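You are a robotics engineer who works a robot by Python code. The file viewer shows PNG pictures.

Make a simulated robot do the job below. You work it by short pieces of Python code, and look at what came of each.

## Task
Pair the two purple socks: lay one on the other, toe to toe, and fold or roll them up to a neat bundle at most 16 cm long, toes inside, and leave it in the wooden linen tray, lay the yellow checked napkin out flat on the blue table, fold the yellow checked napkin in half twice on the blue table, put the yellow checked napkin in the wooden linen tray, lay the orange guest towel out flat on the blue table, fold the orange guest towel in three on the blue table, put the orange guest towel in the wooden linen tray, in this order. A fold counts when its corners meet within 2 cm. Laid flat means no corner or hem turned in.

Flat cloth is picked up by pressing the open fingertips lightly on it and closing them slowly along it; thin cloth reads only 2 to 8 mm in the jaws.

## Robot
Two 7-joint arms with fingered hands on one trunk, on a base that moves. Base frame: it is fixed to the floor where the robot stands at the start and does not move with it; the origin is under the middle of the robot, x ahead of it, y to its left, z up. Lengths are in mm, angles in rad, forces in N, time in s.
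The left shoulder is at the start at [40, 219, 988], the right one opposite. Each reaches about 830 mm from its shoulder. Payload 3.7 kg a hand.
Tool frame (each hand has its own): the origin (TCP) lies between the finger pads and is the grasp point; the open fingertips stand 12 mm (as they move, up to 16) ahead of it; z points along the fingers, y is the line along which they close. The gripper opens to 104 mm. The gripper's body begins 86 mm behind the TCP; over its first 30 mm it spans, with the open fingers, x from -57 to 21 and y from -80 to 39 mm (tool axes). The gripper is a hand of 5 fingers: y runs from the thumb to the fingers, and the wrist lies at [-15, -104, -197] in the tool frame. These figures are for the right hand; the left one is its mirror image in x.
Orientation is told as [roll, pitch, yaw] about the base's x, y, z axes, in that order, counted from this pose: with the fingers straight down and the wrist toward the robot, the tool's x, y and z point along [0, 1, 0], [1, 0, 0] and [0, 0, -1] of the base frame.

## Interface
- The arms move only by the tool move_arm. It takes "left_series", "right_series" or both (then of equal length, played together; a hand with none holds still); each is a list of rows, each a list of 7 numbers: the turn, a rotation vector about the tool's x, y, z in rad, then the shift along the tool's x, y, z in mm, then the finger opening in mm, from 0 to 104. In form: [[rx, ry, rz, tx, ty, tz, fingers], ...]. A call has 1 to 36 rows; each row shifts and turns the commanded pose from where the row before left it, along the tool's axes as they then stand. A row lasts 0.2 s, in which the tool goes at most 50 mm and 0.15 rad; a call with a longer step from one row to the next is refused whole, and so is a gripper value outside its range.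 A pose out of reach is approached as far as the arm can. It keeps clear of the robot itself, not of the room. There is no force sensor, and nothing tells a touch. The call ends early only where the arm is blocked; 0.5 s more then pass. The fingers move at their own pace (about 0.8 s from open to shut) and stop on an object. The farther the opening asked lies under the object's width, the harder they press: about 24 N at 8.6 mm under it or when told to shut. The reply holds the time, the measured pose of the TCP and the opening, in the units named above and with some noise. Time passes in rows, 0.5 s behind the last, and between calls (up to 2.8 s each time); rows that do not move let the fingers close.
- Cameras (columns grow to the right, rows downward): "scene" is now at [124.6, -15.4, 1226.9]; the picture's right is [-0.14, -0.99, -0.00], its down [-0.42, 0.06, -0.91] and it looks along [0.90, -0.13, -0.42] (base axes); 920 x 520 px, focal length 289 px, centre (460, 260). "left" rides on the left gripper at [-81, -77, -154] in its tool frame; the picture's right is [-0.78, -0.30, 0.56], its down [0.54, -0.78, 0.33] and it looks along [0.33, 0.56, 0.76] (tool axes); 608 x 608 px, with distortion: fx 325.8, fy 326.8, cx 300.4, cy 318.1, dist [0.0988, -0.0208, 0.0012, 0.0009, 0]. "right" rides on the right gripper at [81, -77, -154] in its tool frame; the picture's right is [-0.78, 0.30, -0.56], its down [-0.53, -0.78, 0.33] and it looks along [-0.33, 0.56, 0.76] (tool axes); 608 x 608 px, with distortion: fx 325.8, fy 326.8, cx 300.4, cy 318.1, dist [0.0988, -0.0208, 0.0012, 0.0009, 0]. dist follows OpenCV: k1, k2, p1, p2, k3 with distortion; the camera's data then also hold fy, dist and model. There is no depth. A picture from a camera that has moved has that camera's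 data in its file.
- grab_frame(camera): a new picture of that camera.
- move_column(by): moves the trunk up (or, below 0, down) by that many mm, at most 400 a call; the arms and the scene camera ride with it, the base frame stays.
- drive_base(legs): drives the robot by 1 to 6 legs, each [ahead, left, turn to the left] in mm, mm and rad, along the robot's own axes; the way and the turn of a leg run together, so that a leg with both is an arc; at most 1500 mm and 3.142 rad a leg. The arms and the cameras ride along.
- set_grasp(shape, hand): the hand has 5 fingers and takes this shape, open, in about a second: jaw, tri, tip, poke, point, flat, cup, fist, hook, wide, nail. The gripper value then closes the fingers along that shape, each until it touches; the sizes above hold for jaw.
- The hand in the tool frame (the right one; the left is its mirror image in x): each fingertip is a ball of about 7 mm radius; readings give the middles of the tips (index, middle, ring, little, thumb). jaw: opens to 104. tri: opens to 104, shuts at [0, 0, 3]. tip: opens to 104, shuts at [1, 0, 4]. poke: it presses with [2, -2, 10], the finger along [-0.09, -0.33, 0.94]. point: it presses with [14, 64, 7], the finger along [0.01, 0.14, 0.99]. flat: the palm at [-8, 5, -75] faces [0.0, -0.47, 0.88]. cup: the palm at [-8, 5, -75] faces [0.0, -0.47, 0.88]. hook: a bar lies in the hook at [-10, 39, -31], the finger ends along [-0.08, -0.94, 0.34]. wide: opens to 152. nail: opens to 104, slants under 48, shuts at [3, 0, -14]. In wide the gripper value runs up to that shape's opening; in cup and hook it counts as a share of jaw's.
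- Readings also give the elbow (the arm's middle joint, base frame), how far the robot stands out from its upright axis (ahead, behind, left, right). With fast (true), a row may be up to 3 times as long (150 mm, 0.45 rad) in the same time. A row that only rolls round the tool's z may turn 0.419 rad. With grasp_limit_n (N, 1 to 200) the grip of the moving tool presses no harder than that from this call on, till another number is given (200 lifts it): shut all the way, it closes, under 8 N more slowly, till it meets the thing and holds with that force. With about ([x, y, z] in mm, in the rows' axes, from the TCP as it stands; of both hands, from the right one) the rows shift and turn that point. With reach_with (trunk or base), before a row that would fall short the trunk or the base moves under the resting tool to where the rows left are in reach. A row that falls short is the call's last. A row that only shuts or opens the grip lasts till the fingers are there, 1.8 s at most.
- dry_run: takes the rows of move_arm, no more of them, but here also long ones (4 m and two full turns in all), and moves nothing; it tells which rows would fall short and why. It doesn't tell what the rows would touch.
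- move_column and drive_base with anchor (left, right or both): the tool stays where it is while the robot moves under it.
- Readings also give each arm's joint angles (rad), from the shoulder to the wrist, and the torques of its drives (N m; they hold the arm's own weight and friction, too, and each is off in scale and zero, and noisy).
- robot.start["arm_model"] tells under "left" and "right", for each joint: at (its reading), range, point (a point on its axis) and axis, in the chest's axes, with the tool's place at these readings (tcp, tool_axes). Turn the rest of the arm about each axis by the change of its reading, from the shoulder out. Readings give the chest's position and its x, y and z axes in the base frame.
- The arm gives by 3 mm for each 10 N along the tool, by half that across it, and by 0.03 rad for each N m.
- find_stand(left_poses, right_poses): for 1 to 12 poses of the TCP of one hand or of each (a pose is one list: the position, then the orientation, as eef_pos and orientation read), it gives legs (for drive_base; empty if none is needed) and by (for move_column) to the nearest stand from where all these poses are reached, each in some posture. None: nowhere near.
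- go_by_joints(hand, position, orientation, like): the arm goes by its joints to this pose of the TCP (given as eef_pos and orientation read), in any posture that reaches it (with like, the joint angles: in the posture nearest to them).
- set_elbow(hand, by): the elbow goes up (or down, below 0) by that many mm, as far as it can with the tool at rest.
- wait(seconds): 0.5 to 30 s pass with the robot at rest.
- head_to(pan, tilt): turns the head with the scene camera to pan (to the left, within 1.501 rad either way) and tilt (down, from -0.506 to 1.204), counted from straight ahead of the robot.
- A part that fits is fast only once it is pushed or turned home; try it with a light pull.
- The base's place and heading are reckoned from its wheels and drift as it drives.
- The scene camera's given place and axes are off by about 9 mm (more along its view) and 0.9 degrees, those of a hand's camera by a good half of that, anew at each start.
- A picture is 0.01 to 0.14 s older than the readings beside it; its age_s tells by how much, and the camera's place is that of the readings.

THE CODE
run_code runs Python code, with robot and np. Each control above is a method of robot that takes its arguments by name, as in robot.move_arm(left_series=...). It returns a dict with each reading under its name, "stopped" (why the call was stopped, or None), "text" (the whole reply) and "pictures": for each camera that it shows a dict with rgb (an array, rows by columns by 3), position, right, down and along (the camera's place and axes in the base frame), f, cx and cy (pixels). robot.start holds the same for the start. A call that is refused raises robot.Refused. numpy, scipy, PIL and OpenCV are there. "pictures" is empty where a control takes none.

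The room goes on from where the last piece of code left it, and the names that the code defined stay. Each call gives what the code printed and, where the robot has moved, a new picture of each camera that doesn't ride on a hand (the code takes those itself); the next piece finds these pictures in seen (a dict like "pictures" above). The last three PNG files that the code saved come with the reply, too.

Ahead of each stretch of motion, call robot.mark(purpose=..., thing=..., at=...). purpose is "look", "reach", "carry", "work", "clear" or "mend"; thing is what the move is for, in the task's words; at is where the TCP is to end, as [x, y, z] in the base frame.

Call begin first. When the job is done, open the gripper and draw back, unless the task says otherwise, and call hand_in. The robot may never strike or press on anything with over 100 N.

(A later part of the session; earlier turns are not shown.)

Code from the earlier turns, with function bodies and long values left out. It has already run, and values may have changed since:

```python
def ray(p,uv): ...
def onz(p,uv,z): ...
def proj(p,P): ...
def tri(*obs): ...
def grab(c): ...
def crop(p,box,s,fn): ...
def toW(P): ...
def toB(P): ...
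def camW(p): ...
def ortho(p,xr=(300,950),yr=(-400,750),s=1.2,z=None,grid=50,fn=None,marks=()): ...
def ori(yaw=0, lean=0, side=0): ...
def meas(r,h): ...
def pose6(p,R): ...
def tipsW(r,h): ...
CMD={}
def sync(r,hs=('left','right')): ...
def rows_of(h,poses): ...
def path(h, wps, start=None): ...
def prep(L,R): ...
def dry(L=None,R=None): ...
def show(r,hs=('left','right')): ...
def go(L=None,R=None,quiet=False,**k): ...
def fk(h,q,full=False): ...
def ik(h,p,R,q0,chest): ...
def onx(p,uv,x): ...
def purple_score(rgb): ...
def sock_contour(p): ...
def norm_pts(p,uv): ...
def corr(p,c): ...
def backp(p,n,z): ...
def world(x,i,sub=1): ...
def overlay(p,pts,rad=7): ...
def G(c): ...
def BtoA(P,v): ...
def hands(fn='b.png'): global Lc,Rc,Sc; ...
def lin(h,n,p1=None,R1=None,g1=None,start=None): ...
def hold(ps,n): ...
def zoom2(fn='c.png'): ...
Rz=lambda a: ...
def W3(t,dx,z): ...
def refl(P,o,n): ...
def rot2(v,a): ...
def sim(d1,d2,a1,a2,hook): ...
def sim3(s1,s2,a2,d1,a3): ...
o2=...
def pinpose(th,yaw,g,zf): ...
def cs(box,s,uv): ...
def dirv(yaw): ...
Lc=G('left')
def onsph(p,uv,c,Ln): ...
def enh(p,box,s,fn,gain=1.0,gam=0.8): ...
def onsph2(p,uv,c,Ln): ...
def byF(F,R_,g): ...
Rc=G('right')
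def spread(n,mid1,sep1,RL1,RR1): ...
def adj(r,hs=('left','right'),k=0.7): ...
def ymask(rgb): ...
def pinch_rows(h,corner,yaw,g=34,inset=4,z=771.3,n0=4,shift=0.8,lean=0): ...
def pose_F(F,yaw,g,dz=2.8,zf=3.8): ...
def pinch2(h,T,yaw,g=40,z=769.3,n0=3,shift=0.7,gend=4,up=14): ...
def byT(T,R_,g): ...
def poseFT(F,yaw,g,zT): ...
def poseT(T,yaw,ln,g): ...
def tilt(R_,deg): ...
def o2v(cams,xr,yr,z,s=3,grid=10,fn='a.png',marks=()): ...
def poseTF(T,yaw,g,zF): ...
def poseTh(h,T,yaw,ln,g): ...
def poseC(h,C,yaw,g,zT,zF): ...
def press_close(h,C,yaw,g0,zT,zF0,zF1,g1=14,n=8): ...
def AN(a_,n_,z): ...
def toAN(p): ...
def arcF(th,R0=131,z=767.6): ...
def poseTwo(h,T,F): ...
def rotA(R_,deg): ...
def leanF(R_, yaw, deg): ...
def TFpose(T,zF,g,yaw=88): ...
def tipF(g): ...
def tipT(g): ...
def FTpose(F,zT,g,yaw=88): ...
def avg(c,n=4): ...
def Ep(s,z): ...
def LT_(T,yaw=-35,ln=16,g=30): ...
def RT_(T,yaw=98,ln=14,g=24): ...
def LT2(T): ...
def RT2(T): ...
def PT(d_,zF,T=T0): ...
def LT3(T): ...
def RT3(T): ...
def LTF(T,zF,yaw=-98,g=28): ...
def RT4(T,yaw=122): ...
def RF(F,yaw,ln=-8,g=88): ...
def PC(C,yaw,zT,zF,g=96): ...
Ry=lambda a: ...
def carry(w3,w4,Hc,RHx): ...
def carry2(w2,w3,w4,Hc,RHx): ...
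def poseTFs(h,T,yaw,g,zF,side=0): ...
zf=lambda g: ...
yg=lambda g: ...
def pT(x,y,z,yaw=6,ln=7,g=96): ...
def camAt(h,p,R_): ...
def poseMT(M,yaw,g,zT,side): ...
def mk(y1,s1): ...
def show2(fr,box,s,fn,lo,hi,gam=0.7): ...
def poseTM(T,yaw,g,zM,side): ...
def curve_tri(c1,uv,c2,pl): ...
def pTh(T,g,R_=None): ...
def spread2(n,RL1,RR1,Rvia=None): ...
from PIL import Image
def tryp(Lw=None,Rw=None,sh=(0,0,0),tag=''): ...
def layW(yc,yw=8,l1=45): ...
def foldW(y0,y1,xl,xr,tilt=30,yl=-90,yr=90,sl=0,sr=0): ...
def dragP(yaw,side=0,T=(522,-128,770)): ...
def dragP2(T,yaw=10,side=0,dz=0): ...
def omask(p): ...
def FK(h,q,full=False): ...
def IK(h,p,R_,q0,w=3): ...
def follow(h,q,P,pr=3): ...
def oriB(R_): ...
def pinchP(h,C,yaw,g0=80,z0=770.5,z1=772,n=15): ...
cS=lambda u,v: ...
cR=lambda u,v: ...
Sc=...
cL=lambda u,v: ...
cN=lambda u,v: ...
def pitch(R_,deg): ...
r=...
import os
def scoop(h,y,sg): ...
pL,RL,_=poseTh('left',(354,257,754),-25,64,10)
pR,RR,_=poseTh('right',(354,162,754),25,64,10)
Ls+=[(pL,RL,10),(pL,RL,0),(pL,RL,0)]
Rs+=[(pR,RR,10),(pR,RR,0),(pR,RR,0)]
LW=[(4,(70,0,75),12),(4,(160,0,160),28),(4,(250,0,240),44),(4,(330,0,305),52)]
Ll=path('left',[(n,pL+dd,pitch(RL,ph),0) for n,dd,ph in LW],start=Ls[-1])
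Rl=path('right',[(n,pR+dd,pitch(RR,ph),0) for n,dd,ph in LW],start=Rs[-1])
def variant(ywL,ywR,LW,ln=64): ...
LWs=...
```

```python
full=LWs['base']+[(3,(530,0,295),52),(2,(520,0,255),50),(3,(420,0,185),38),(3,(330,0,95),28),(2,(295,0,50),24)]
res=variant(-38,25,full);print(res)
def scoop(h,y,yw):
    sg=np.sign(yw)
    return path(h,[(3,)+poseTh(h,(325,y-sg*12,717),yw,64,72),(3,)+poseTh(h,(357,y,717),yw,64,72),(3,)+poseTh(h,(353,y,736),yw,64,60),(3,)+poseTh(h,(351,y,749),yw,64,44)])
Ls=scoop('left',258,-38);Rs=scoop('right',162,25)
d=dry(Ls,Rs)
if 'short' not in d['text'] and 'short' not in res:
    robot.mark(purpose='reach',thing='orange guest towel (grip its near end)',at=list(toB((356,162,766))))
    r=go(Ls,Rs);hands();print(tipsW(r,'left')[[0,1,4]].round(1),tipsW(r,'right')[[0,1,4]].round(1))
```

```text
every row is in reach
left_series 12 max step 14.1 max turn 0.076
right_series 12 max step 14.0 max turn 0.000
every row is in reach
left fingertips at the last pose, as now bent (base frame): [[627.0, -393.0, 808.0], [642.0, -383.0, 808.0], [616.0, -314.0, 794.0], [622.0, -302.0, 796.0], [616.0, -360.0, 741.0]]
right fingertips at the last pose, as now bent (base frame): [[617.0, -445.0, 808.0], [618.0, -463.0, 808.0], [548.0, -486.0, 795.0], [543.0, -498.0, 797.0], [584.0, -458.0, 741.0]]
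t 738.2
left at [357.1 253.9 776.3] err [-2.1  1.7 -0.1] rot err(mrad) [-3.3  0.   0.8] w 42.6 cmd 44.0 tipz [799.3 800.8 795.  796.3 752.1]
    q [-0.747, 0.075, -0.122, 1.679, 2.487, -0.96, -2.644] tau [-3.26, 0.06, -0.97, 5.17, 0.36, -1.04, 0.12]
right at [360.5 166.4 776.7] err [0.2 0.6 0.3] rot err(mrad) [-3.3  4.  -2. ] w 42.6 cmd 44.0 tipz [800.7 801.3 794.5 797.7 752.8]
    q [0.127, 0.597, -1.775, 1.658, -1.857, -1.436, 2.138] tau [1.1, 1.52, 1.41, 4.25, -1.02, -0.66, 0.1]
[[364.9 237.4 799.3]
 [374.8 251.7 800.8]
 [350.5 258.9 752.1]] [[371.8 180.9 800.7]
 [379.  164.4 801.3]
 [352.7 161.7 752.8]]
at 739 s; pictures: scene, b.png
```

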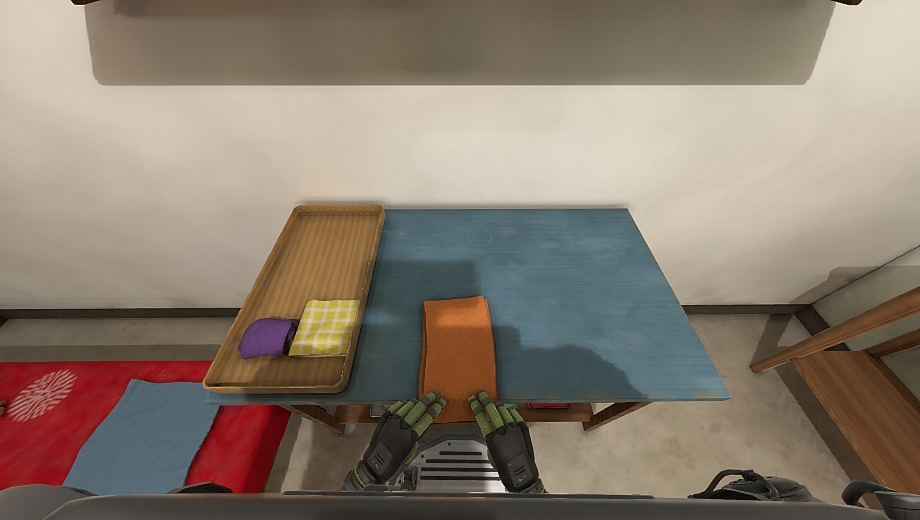

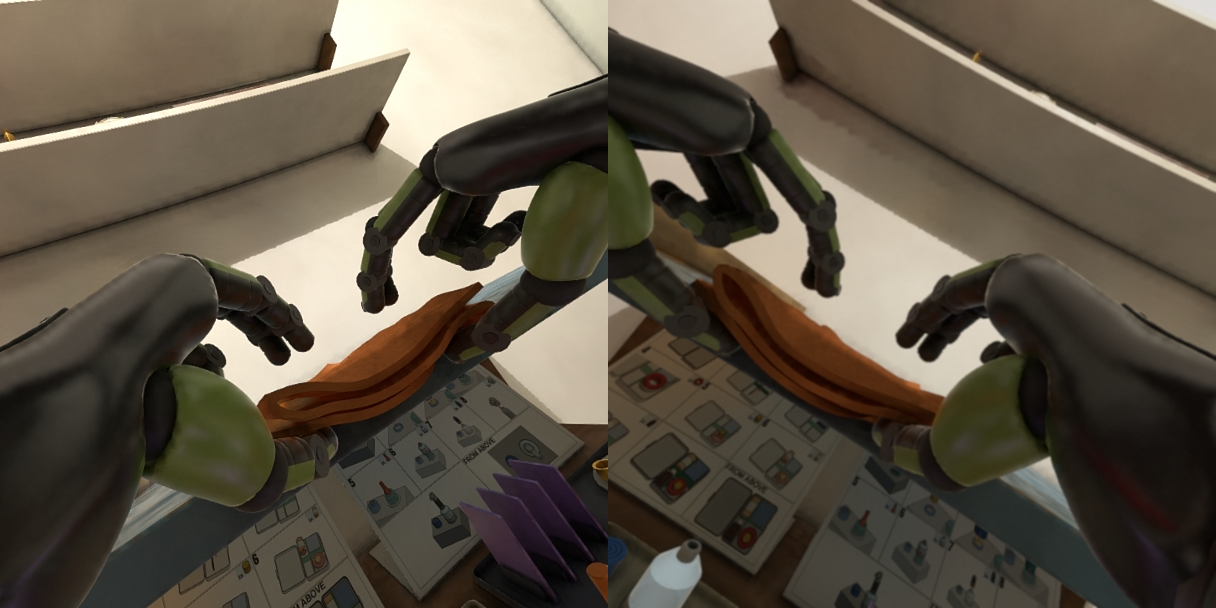

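```python
pL,RL,_=poseTh('left',(356,259,754),-38,64,10);pR,RR,_=poseTh('right',(354,160,754),25,64,10)
Ls=path('left',[(4,pL,RL,10)])+[(pL,RL,0)]*2;Rs=path('right',[(4,pR,RR,10)])+[(pR,RR,0)]*2
r=go(Ls,Rs);hands();print(tipsW(r,'left')[[0,1,4]].round(1),tipsW(r,'right')[[0,1,4]].round(1))
o2([Sc],(280,680),(80,380),772,s=2)
```

```text
t 740.5
left at [354.7 259.9 766.5] err [-3.2  1.8  0.1] rot err(mrad) [-4.9 -1.3 -2.1] w 12.9 cmd 0 tipz [774.9 775.7 789.1 790.5 757.7]
    q [-0.731, 0.075, -0.106, 1.632, 2.494, -0.995, -2.651] tau [-2.83, -0.34, -0.41, 4.89, 0.33, -0.66, 0.09]
right at [355.5 159.9 767.4] err [-0.5 -0.5  1. ] rot err(mrad) [-1.7  2.5 -0.2] w 0.3 cmd 0 tipz [770.5 770.9 785.3 788.3 752.4]
    q [0.117, 0.595, -1.778, 1.614, -1.869, -1.456, 2.171] tau [0.31, 2.22, 1.08, 4.41, -0.51, -0.63, -0.07]
[[355.4 248.5 774.9]
 [367.1 262.1 775.7]
 [352.1 261.2 757.7]] [[357.6 172.5 770.5]
 [366.2 157.1 770.9]
 [354.1 160.2 752.4]]
at 741 s; pictures: scene, b.png, a.png
```

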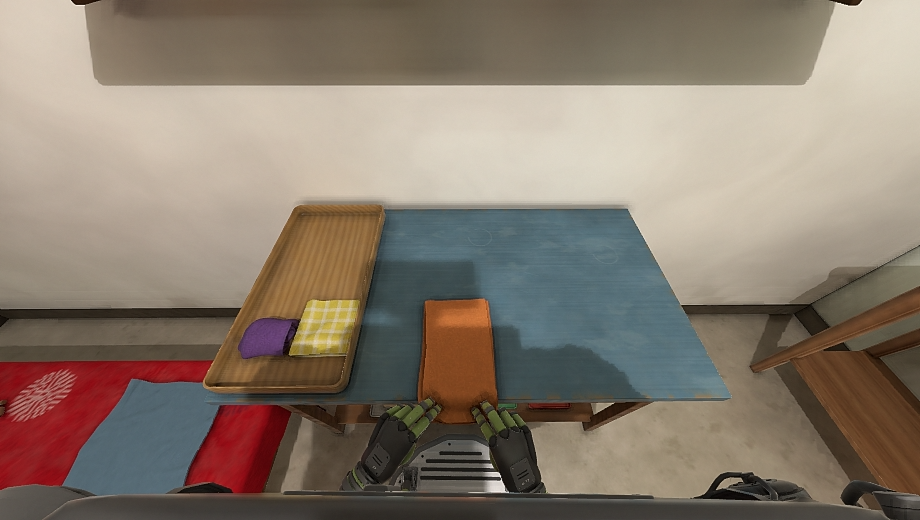

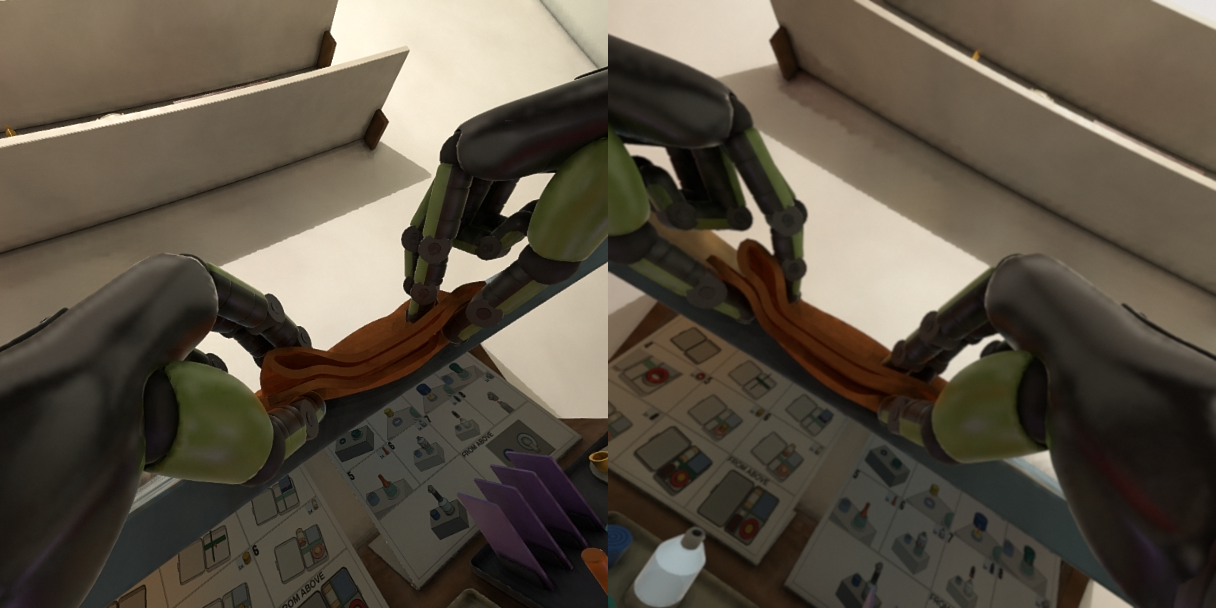

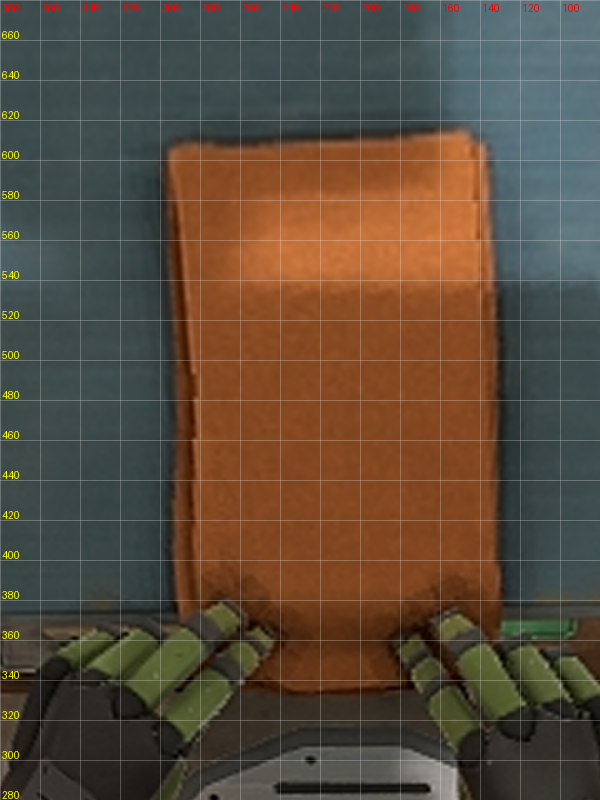

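```python
robot.mark(purpose='carry',thing='orange guest towel',at=list(toB((650,520,815))))
LW=[(5,(70,0,75),12),(5,(160,0,160),28),(5,(250,0,240),44),(6,(330,0,310),52)]
Ll=path('left',[(n,pL+dd,pitch(RL,ph),0) for n,dd,ph in LW]);Rl=path('right',[(n,pR+dd,pitch(RR,ph),0) for n,dd,ph in LW])
d=dry(Ll,Rl)
if 'short' not in d['text']:
    r=go(Ll,Rl);hands();enh(Sc,(380,110,540,330),4,'c.png',1.3,0.8)
```

```text
left_series 21 max step 25.5 max turn 0.056
right_series 21 max step 25.5 max turn 0.056
every row is in reach
left fingertips at the last pose, as now bent (base frame): [[940.0, -486.0, 1082.0], [950.0, -476.0, 1075.0], [953.0, -418.0, 1118.0], [961.0, -407.0, 1116.0], [928.0, -469.0, 1074.0]]
right fingertips at the last pose, as now bent (base frame): [[909.0, -556.0, 1077.0], [911.0, -575.0, 1070.0], [880.0, -608.0, 1119.0], [877.0, -620.0, 1122.0], [893.0, -563.0, 1070.0]]
t 746.6
left at [ 685.7  259.8 1077.4] err [-2.1  1.6  1. ] rot err(mrad) [-8.8 -2.7 -1.2] w 6.8 cmd 0.0 tipz [1080.4 1073.4 1117.5 1115.9 1071.9]
    q [2.213, 0.6, -2.482, 1.841, 2.88, 0.101, -0.223] tau [14.32, -0.42, 5.46, -2.93, -0.32, 0.71, 0.05]
right at [ 685.2  160.4 1076.4] err [-0.8  0.   0. ] rot err(mrad) [-2.  -0.7 -0.6] w 0.3 cmd 0.0 tipz [1076.4 1070.  1125.8 1127.5 1069.4]
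    q [1.356, 0.677, -1.232, 1.892, 0.878, -1.058, 1.154] tau [12.14, 1.62, 8.45, 0.66, -0.78, 0.31, 0.03]
at 747 s; pictures: scene, b.png, c.png
```

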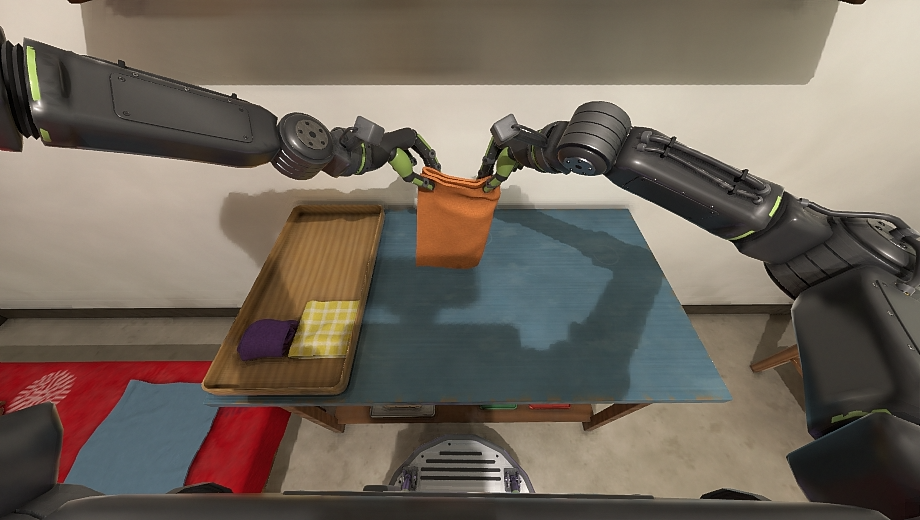

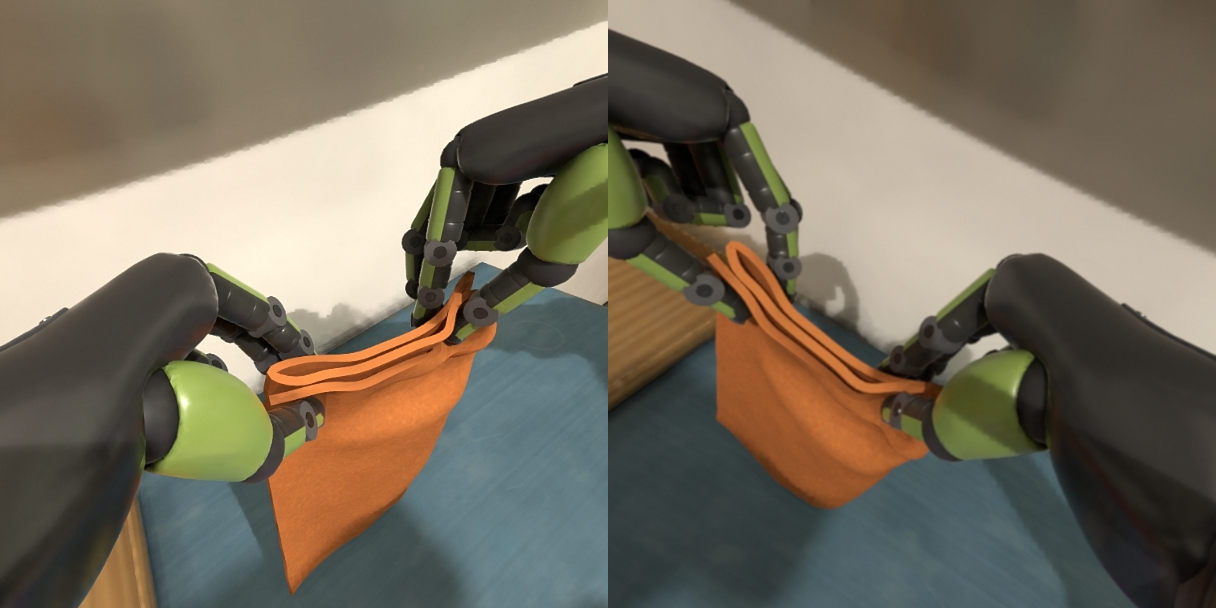

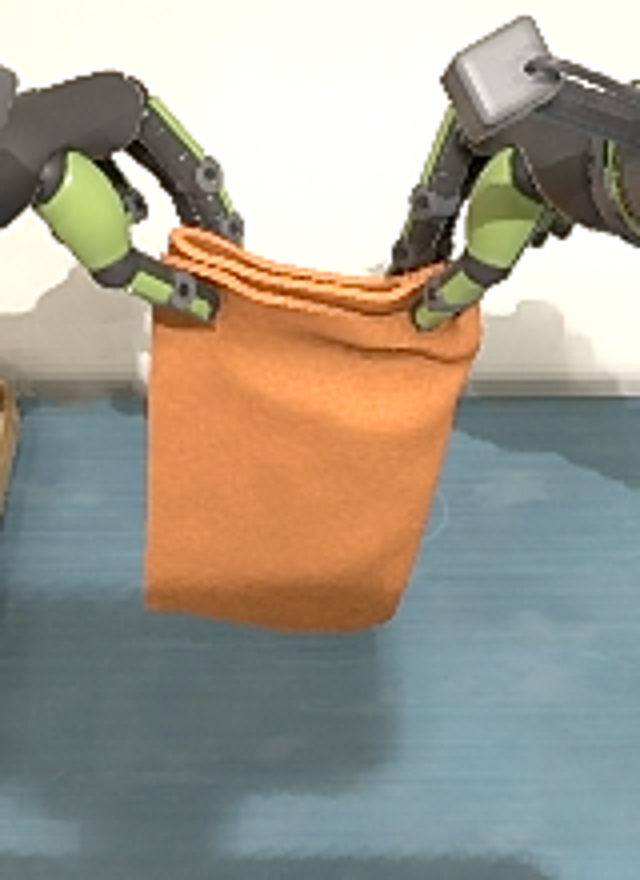

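```python
print('lower left',tri((Lc,(293,596)),(Rc,(108,418)),(Sc,(416.3,262.3))))
print('lower right',tri((Lc,(405,494)),(Rc,(228,508)),(Sc,(478.5,265))))
print(toW(r['left_elbow']),toW(r['right_elbow']))
def trayP(W,dy=0):
    return path('left',[(n,pL+np.array(dd)+[0,dy,0],pitch(RL,ph),0) for n,dd,ph in W]),path('right',[(n,pR+np.array(dd)+[0,dy,0],pitch(RR,ph),0) for n,dd,ph in W])
TW=[(6,(520,0,295),52),(3,(515,0,255),50),(5,(420,0,185),38),(5,(330,0,95),28),(3,(295,0,50),24)]
for dy in (0,60,120):
    a,b=trayP(TW,dy);kw,_=prep(a,b);print(dy,[l[:200] for l in robot.dry_run(**kw)['text'].split('\n') if 'fingertips' not in l])
a,b=trayP(TW,0);follow('left',np.array(r['left_joint angles']),a)
```

```text
lower left (array([690.8, 319.1, 827.5]), [7.8, 10.7, 3.2])
lower right (array([699. , 160.2, 798.5]), [5.7, 3.0, 2.9])
[ 394.6  589.  1354.5] [ 429.8 -202.1 1155.8]
0 ['every row is in reach']
60 ['every row is in reach']
120 ['every row is in reach']
  2 [ 795.  258. 1071.] [ 1.9  0.5 -2.3  1.3  2.8 -0.2 -0.2] 0.0 [ 449.  550. 1295.]
  5 [ 878.  258. 1061.] [ 1.7  0.2 -2.   0.6  2.8 -0.6 -0.4] 0.0 [ 486.  474. 1225.]
  8 [ 873.  258. 1021.] [ 1.6  0.3 -2.   0.7  2.8 -0.5 -0.5] 0.0 [ 484.  487. 1204.]
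  11 [823. 258. 981.] [ 1.5  0.5 -1.9  1.1  2.8 -0.1 -0.6] 0.0 [ 461.  553. 1187.]
  14 [759. 258. 935.] [ 1.3  0.7 -1.8  1.5  2.6  0.2 -0.7] 0.0 [ 427.  598. 1138.]
  17 [703. 258. 879.] [ 1.   0.7 -1.6  1.6  2.2  0.3 -0.7] 0.0 [ 386.  616. 1074.]
  20 [661. 258. 827.] [ 0.8  0.7 -1.6  1.6  1.8  0.5 -0.5] 0.0 [ 357.  615. 1035.]
  21 [653. 258. 816.] [ 0.8  0.7 -1.6  1.6  1.8  0.5 -0.5] 0.0 [ 353.  613. 1029.]
at 750 s; pictures: scene
```

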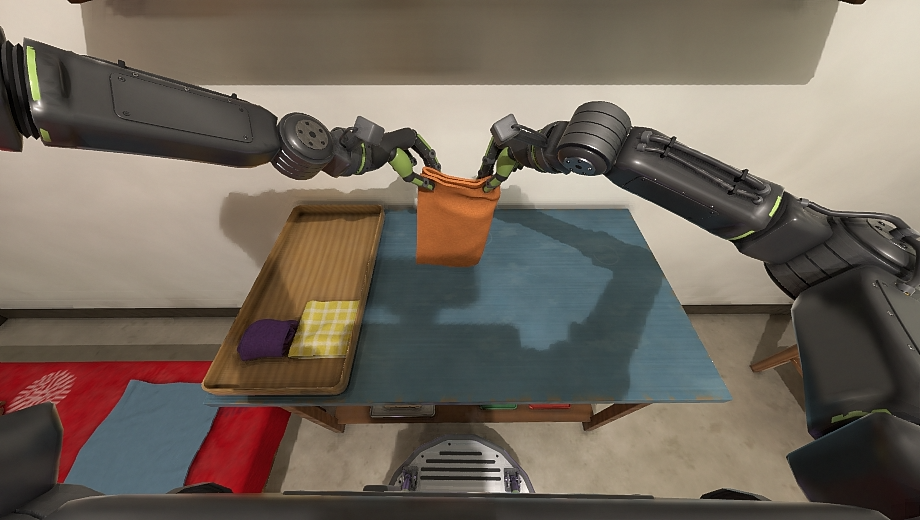

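```python
hands();enh(Sc,(380,150,540,290),6,'c.png',1.3,0.8)
```

```text
at 750 s; pictures: b.png, c.png
```

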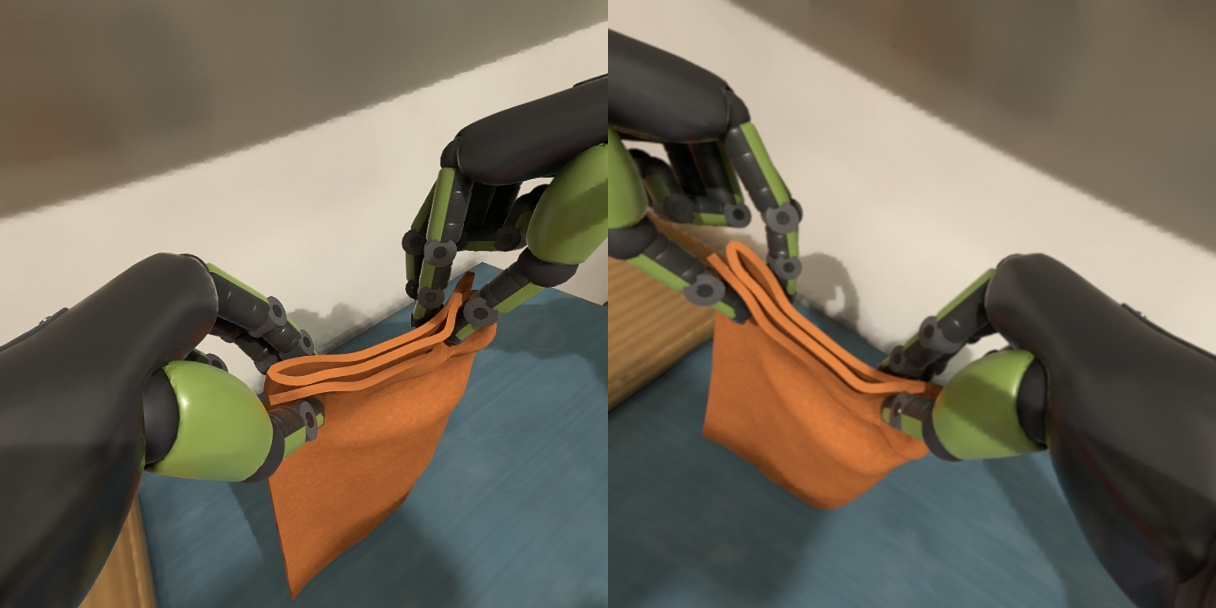

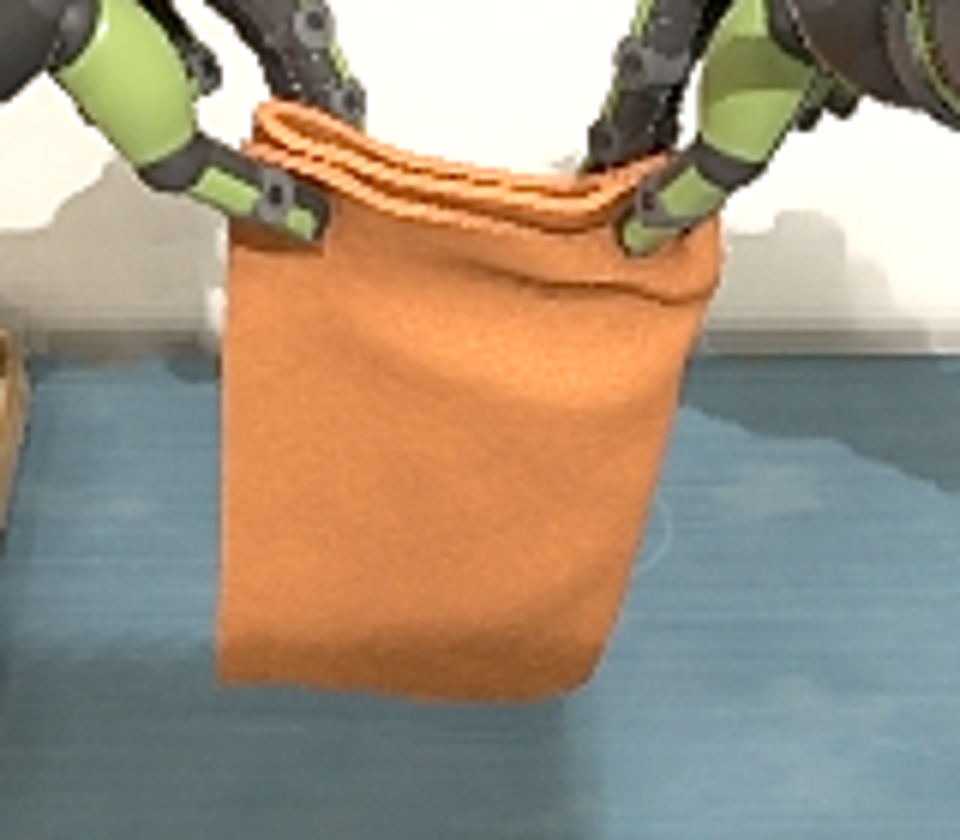

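```python
print('lower left',tri((Lc,(293,599)),(Rc,(95,433)),(Sc,(416.2,263.7))))
for uv in((430,264.2),(450,266),(465,267),(475,265.5),(479,262)):
    print(uv,curve_tri(Sc,uv,Rc,[(95,433),(130,457),(170,487),(205,506),(225,510),(250,497),(280,473)]),curve_tri(Sc,uv,Lc,[(293,599),(320,570),(360,541),(395,510),(408,495),(425,465)]))
```

```text
lower left (array([681.8, 318.6, 829.1]), [0.8, 1.5, 0.9])
(430, 264.2) (array([682.8, 283.9, 825.6]), 0.4) (array([686.2, 284.3, 820.9]), 0.1)
(450, 266) (array([681.9, 233.2, 819.9]), 0.1) (array([683.6, 233.2, 817.4]), 0.1)
(465, 267) (array([685.9, 194.8, 810.8]), 0.1) (array([686.1, 194.9, 810.3]), 0.3)
(475, 265.5) (array([691.4, 168.7, 810.4]), 0.1) (array([687.5, 169.1, 815.5]), 0.0)
(479, 262) (array([690.6, 159.4, 826.2]), 0.0) (array([687.7, 159.5, 830.2]), 0.3)
at 750 s; pictures: none, as the robot has not moved
```

```python
for nm,R_,sx in(('L',RL,-1),('R',RR,1)):
    for ph in(52,44,38):
        B=np.array([[x*sx,y,z] for x in(-58,24) for y,z in((48,-30),(48,-129),(20,10))]);print(nm,ph,(B@pitch(R_,ph).T)[:,0].max().round())
robot.mark(purpose='carry',thing='orange guest towel',at=list(toB((650,520,815))))
r=robot.drive_base(legs=[[0,300,0]]);print(r['stopped'],r['robot x, y, heading'])
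for h in CMD: CMD[h]=(CMD[h][0]+[0,300,0],CMD[h][1],CMD[h][2])
show(r,['left','right']);hands()
o2([Sc],(360,980),(400,760),765,s=1.6)
```

```text
L 52 63.0
L 44 61.0
L 38 59.0
R 52 56.0
R 44 53.0
R 38 50.0
None [490.2, -70.8, -0.328]
left at [ 683.   562.1 1076.8] err [-4.9  3.9  0.4] rot err(mrad) [-9.3 -4.6 -0.2] w 6.8 cmd 0.0 tipz [1079.9 1072.8 1116.8 1115.2 1071.2]
    q [2.213, 0.602, -2.482, 1.841, 2.88, 0.101, -0.223] tau [13.63, -0.99, 5.79, -2.8, -0.23, 0.69, 0.05]
right at [ 683.8  462.1 1076.3] err [-2.2  1.7 -0.1] rot err(mrad) [-2.4  1.2  0.4] w 0.3 cmd 0.0 tipz [1076.3 1069.9 1125.7 1127.4 1069.3]
    q [1.356, 0.675, -1.232, 1.892, 0.878, -1.059, 1.154] tau [12.99, 1.71, 8.17, 0.15, -0.77, 0.34, -0.02]
at 753 s; pictures: scene, b.png, a.png
```

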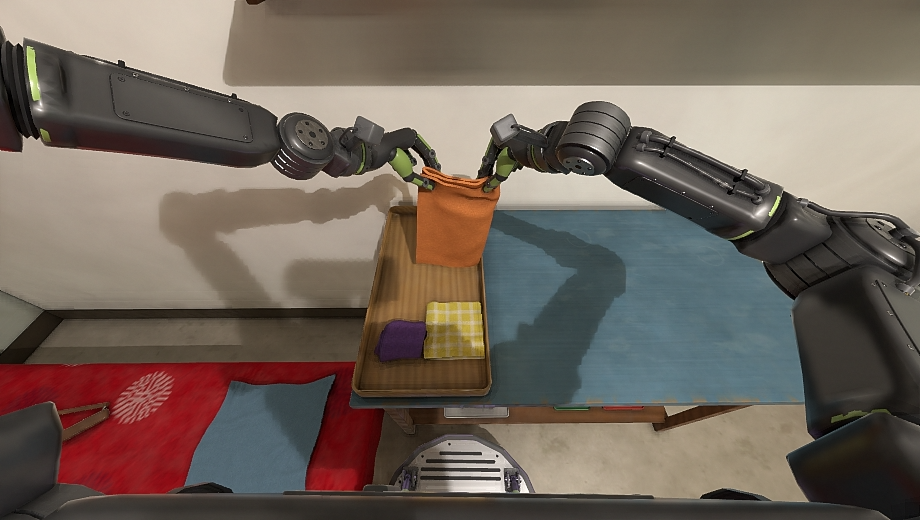

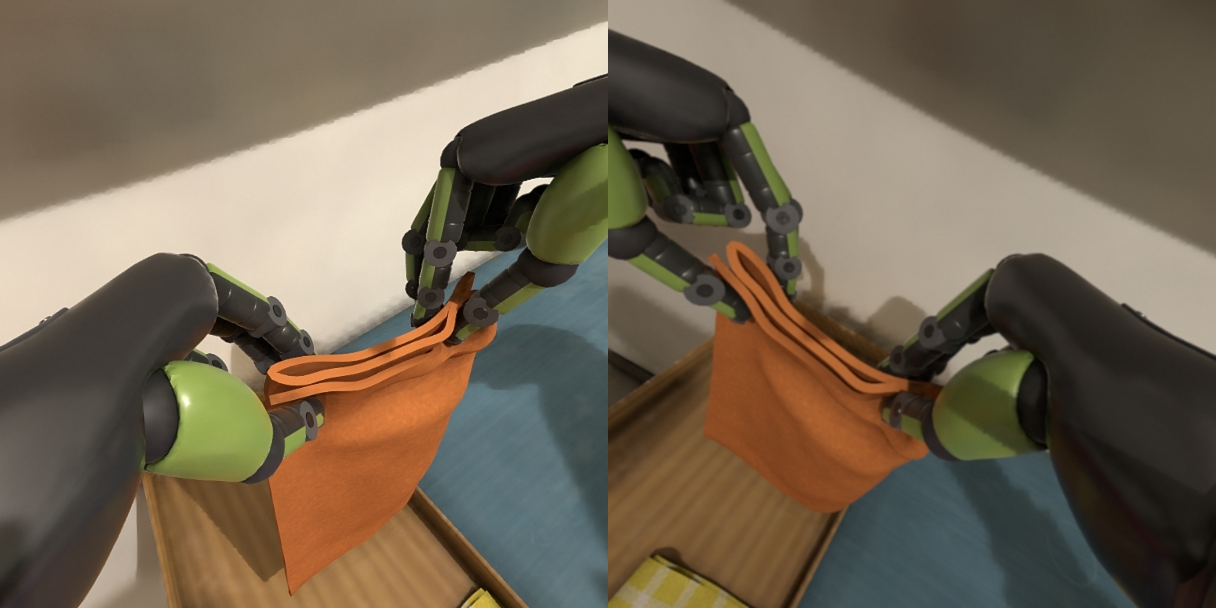

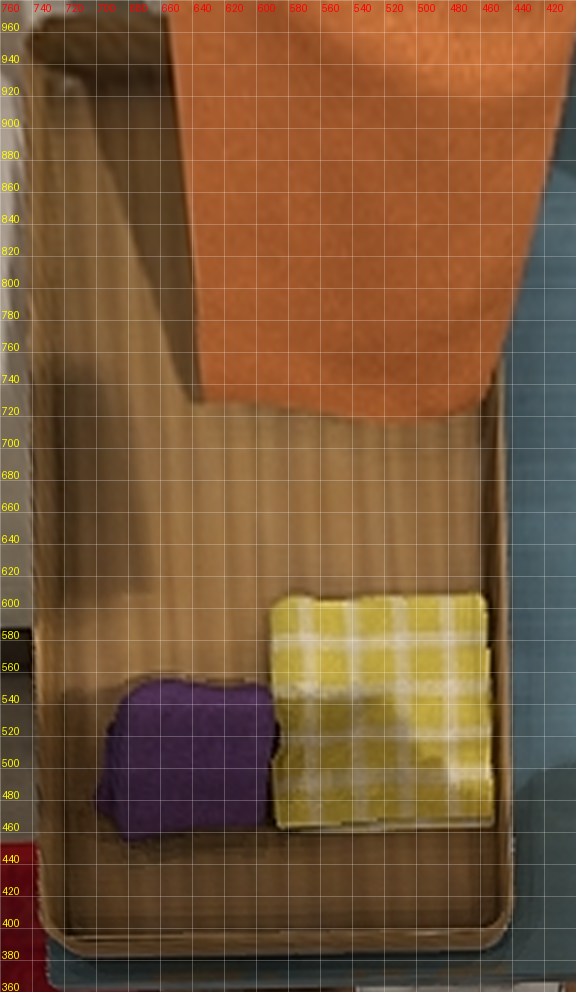

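```python
def trayP(W):
    L=[];R=[]
    for n,dd,ph,off in W:
        dd=np.array(dd,float)+[0,300,0]
        L.append((n,pL+dd+np.array(off,float),pitch(RL,ph),0));R.append((n,pR+dd,pitch(RR,ph),0))
    return path('left',L),path('right',R)
a,b=trayP([(8,(478,60,310),45,(0,0,-6)),(4,(492,60,283),41,(1,0,-7)),(5,(524,60,272),37,(2,0,-7))])
d=dry(a,b)
if 'short' not in d['text']:
    r=go(a,b);r=robot.wait(seconds=0.6);hands();enh(Sc,(380,110,500,260),6,'c.png',1.5,0.8)
```

```text
left_series 17 max step 26.0 max turn 0.017
right_series 17 max step 26.1 max turn 0.017
every row is in reach
left fingertips at the last pose, as now bent (base frame): [[1237.0, -209.0, 1038.0], [1249.0, -198.0, 1032.0], [1245.0, -138.0, 1072.0], [1252.0, -127.0, 1071.0], [1229.0, -192.0, 1025.0]]
right fingertips at the last pose, as now bent (base frame): [[1206.0, -278.0, 1038.0], [1209.0, -295.0, 1034.0], [1168.0, -329.0, 1084.0], [1164.0, -341.0, 1086.0], [1192.0, -287.0, 1028.0]]
t 757.8
left at [ 878.7  619.8 1033.6] err [-5.2  1.6  2.2] rot err(mrad) [-8.1 -3.6  4.2] w 6.8 cmd 0.0 tipz [1039.9 1031.2 1072.3 1071.3 1025.6]
    q [1.389, 0.48, -1.461, 0.834, 2.391, -0.396, -0.625] tau [18.22, 1.36, 5.91, 0.86, 0.21, 0.55, 0.08]
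right at [ 877.4  522.  1037.8] err [-2.6  1.6 -0.6] rot err(mrad) [-2.9  5.7 -1.5] w 0.3 cmd 0.0 tipz [1037.6 1034.2 1083.8 1085.6 1028.5]
    q [1.335, 0.206, -1.272, 0.963, 0.757, -0.522, 0.801] tau [16.28, 0.16, 6.43, 1.92, -0.29, 0.9, 0.03]
at 759 s; pictures: scene, b.png, c.png
```

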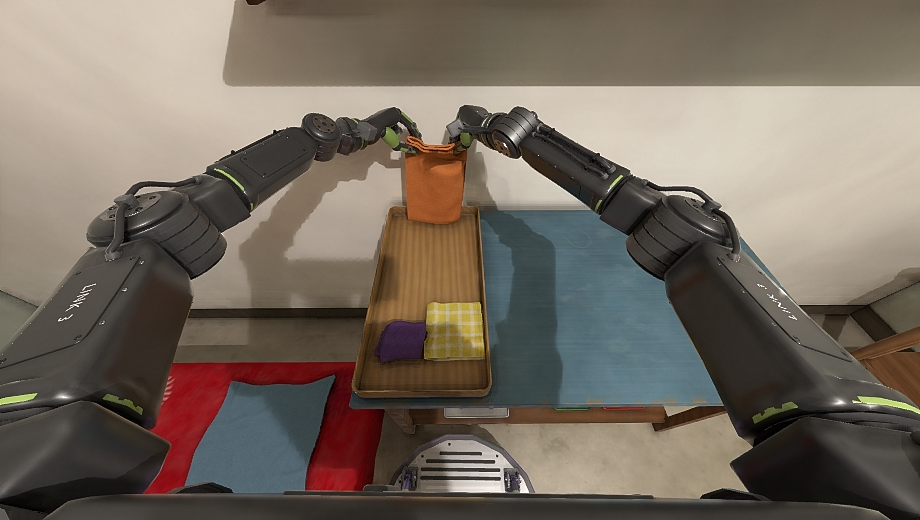

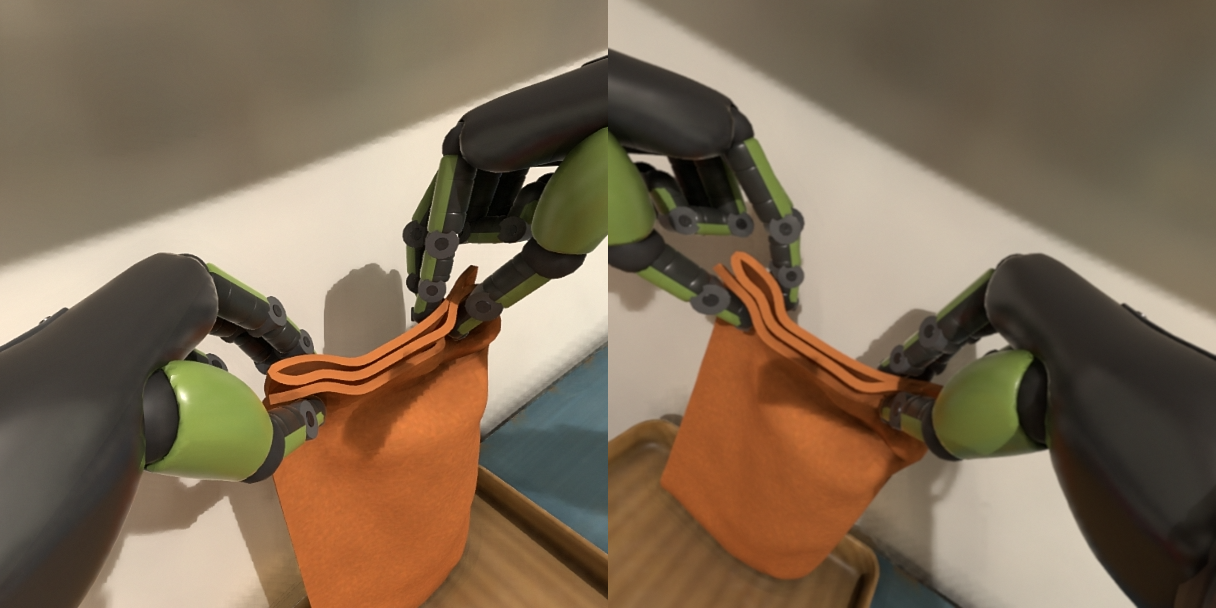

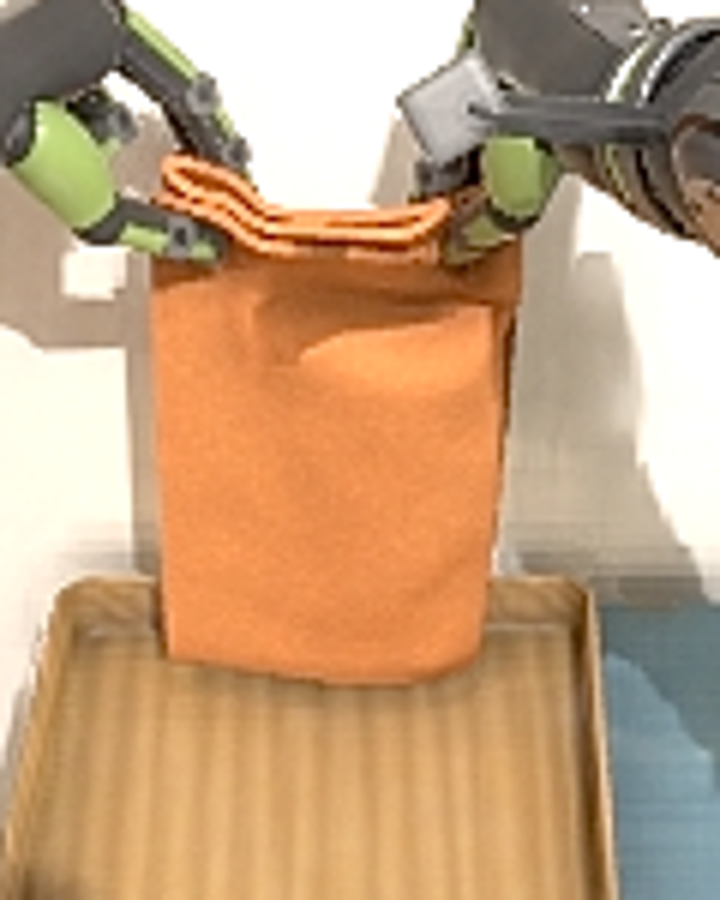

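```python
hands()
cS=lambda u,v:cs((380,110,500,260),6,(u,v))
enh(Rc,(20,400,300,608),4,'c.png',1.7,0.8)
plR=[(53,485),(85,520),(115,550),(150,572),(180,579),(205,571),(225,550)]
print('LL',tri((Sc,cS(168,658)),(Rc,(53,485))))
for uv in((250,672),(340,684),(420,682),(465,668)): print(uv,curve_tri(Sc,cS(*uv),Rc,plR))
print('far floor line',onz(Sc,cS(80,635),765),onz(Sc,cS(560,635),765),'far rim',onz(Sc,cS(100,580),795),onz(Sc,cS(550,580),795))
```

```text
LL (array([888.7, 672. , 780.4]), [0.2, 0.2])
(250, 672) (array([882. , 628.9, 777.3]), 0.2)
(340, 684) (array([877.6, 582.9, 774. ]), 0.4)
(420, 682) (array([883.3, 541.3, 770.4]), 0.2)
(465, 668) (array([894.1, 518.3, 770.3]), 0.1)
far floor line [921.5 725.1 765. ] [925.6 467.8 765. ] far rim [931.5 710.8 795. ] [935.3 474.2 795. ]
at 759 s; pictures: b.png, c.png
```

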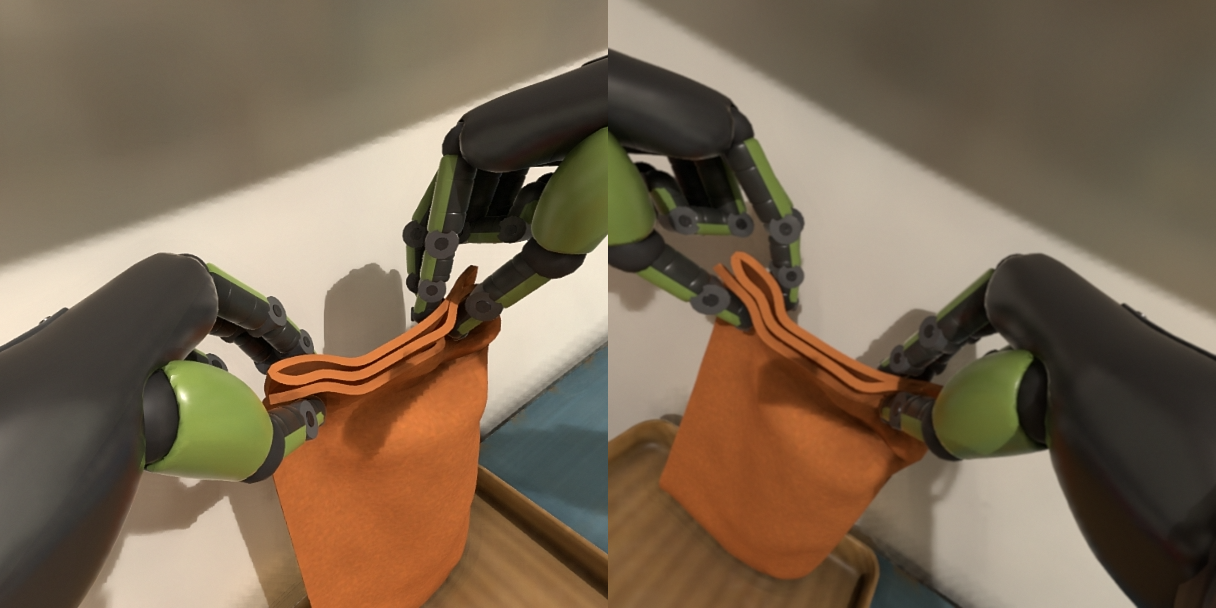

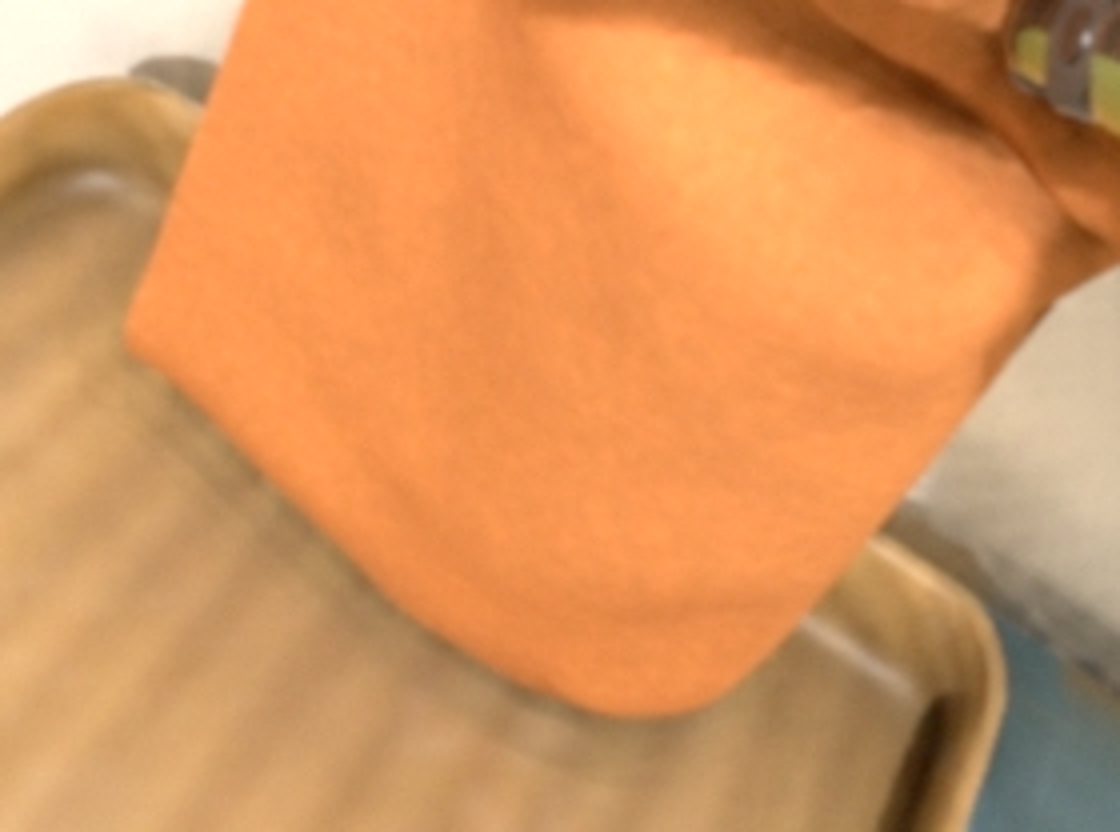

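```python
for nm,R_,sx,y in(('L',RL,-1,620),('R',RR,1,522)):
    for ph in(28,22,16):
        B=np.array([[x*sx,yy,z] for x,yy,z in((0,-40,-30),(10,-62,-62),(-15,-62,-62),(21,-80,-90),(-57,-80,-90),(-15,-140,-190),(81,-100,-154))])
        print(nm,ph,(np.array([646,y,815])+B@pitch(R_,ph).T).round().tolist())
px=892-356;pz=767-766.4
TW=[(3,(px-3,60,pz+262),37,(2,0,-7)),(3,(px-46,62,pz+240),36,(3,0,-6)),(4,(px-96,64,pz+200),34,(4,0,-5)),(4,(px-149,66,pz+150),31,(5,0,-4)),(4,(px-199,68,pz+100),28,(6,0,-3)),(4,(px-234,70,pz+62),25,(6,0,-2))]
a,b=trayP(TW)
d=dry(a,b)
if 'short' not in d['text']:
    robot.mark(purpose='carry',thing='orange guest towel',at=list(toB((650,532,815))))
    r=go(a,b);hands();o2([Sc],(520,960),(420,750),775,s=2.2)
```

```text
L 28 [[604.0, 647.0, 811.0], [569.0, 663.0, 823.0], [583.0, 683.0, 816.0], [539.0, 675.0, 835.0], [581.0, 736.0, 813.0], [473.0, 775.0, 859.0], [465.0, 668.0, 886.0]]
L 22 [[605.0, 647.0, 807.0], [569.0, 663.0, 815.0], [583.0, 683.0, 810.0], [537.0, 675.0, 824.0], [582.0, 736.0, 806.0], [469.0, 775.0, 841.0], [458.0, 668.0, 867.0]]
L 16 [[606.0, 647.0, 803.0], [569.0, 663.0, 807.0], [584.0, 683.0, 803.0], [537.0, 675.0, 813.0], [583.0, 736.0, 799.0], [467.0, 775.0, 822.0], [454.0, 668.0, 847.0]]
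R 28 [[600.0, 503.0, 814.0], [563.0, 496.0, 827.0], [572.0, 473.0, 822.0], [530.0, 492.0, 840.0], [559.0, 421.0, 824.0], [446.0, 410.0, 873.0], [459.0, 518.0, 889.0]]
R 22 [[600.0, 503.0, 809.0], [562.0, 496.0, 818.0], [572.0, 473.0, 814.0], [528.0, 492.0, 828.0], [559.0, 421.0, 815.0], [441.0, 410.0, 852.0], [453.0, 518.0, 869.0]]
R 16 [[601.0, 503.0, 804.0], [562.0, 496.0, 809.0], [572.0, 473.0, 807.0], [527.0, 492.0, 815.0], [559.0, 421.0, 806.0], [438.0, 410.0, 830.0], [448.0, 518.0, 848.0]]
left_series 22 max step 18.8 max turn 0.013
right_series 22 max step 19.4 max turn 0.013
every row is in reach
left fingertips at the last pose, as now bent (base frame): [[1034.0, -129.0, 834.0], [1047.0, -119.0, 829.0], [1035.0, -56.0, 864.0], [1042.0, -45.0, 863.0], [1029.0, -114.0, 818.0]]
right fingertips at the last pose, as now bent (base frame): [[999.0, -196.0, 828.0], [1004.0, -214.0, 826.0], [953.0, -244.0, 869.0], [949.0, -256.0, 871.0], [989.0, -206.0, 817.0]]
t 764.3
left at [660.  629.6 826.6] err [-5.9  1.5 -0.4] rot err(mrad) [-5.5 -0.7  0. ] w 6.8 cmd 0.0 tipz [833.6 827.5 862.4 861.9 817.4]
    q [0.202, 0.595, -0.552, 1.545, 2.124, -0.225, -1.272] tau [9.94, 4.84, 4.64, 6.04, 0.17, -0.04, 0.05]
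right at [656.  532.1 827.9] err [-2.   1.7 -1.1] rot err(mrad) [-3.2  8.7 -3.2] w 0.3 cmd 0.0 tipz [827.6 826.2 869.1 870.8 816.8]
    q [0.398, 0.347, -1.025, 1.62, -0.689, -0.559, 1.454] tau [8.52, -0.36, 4.31, 5.4, -0.66, 0.2, 0.02]
at 764 s; pictures: scene, b.png, a.png
```

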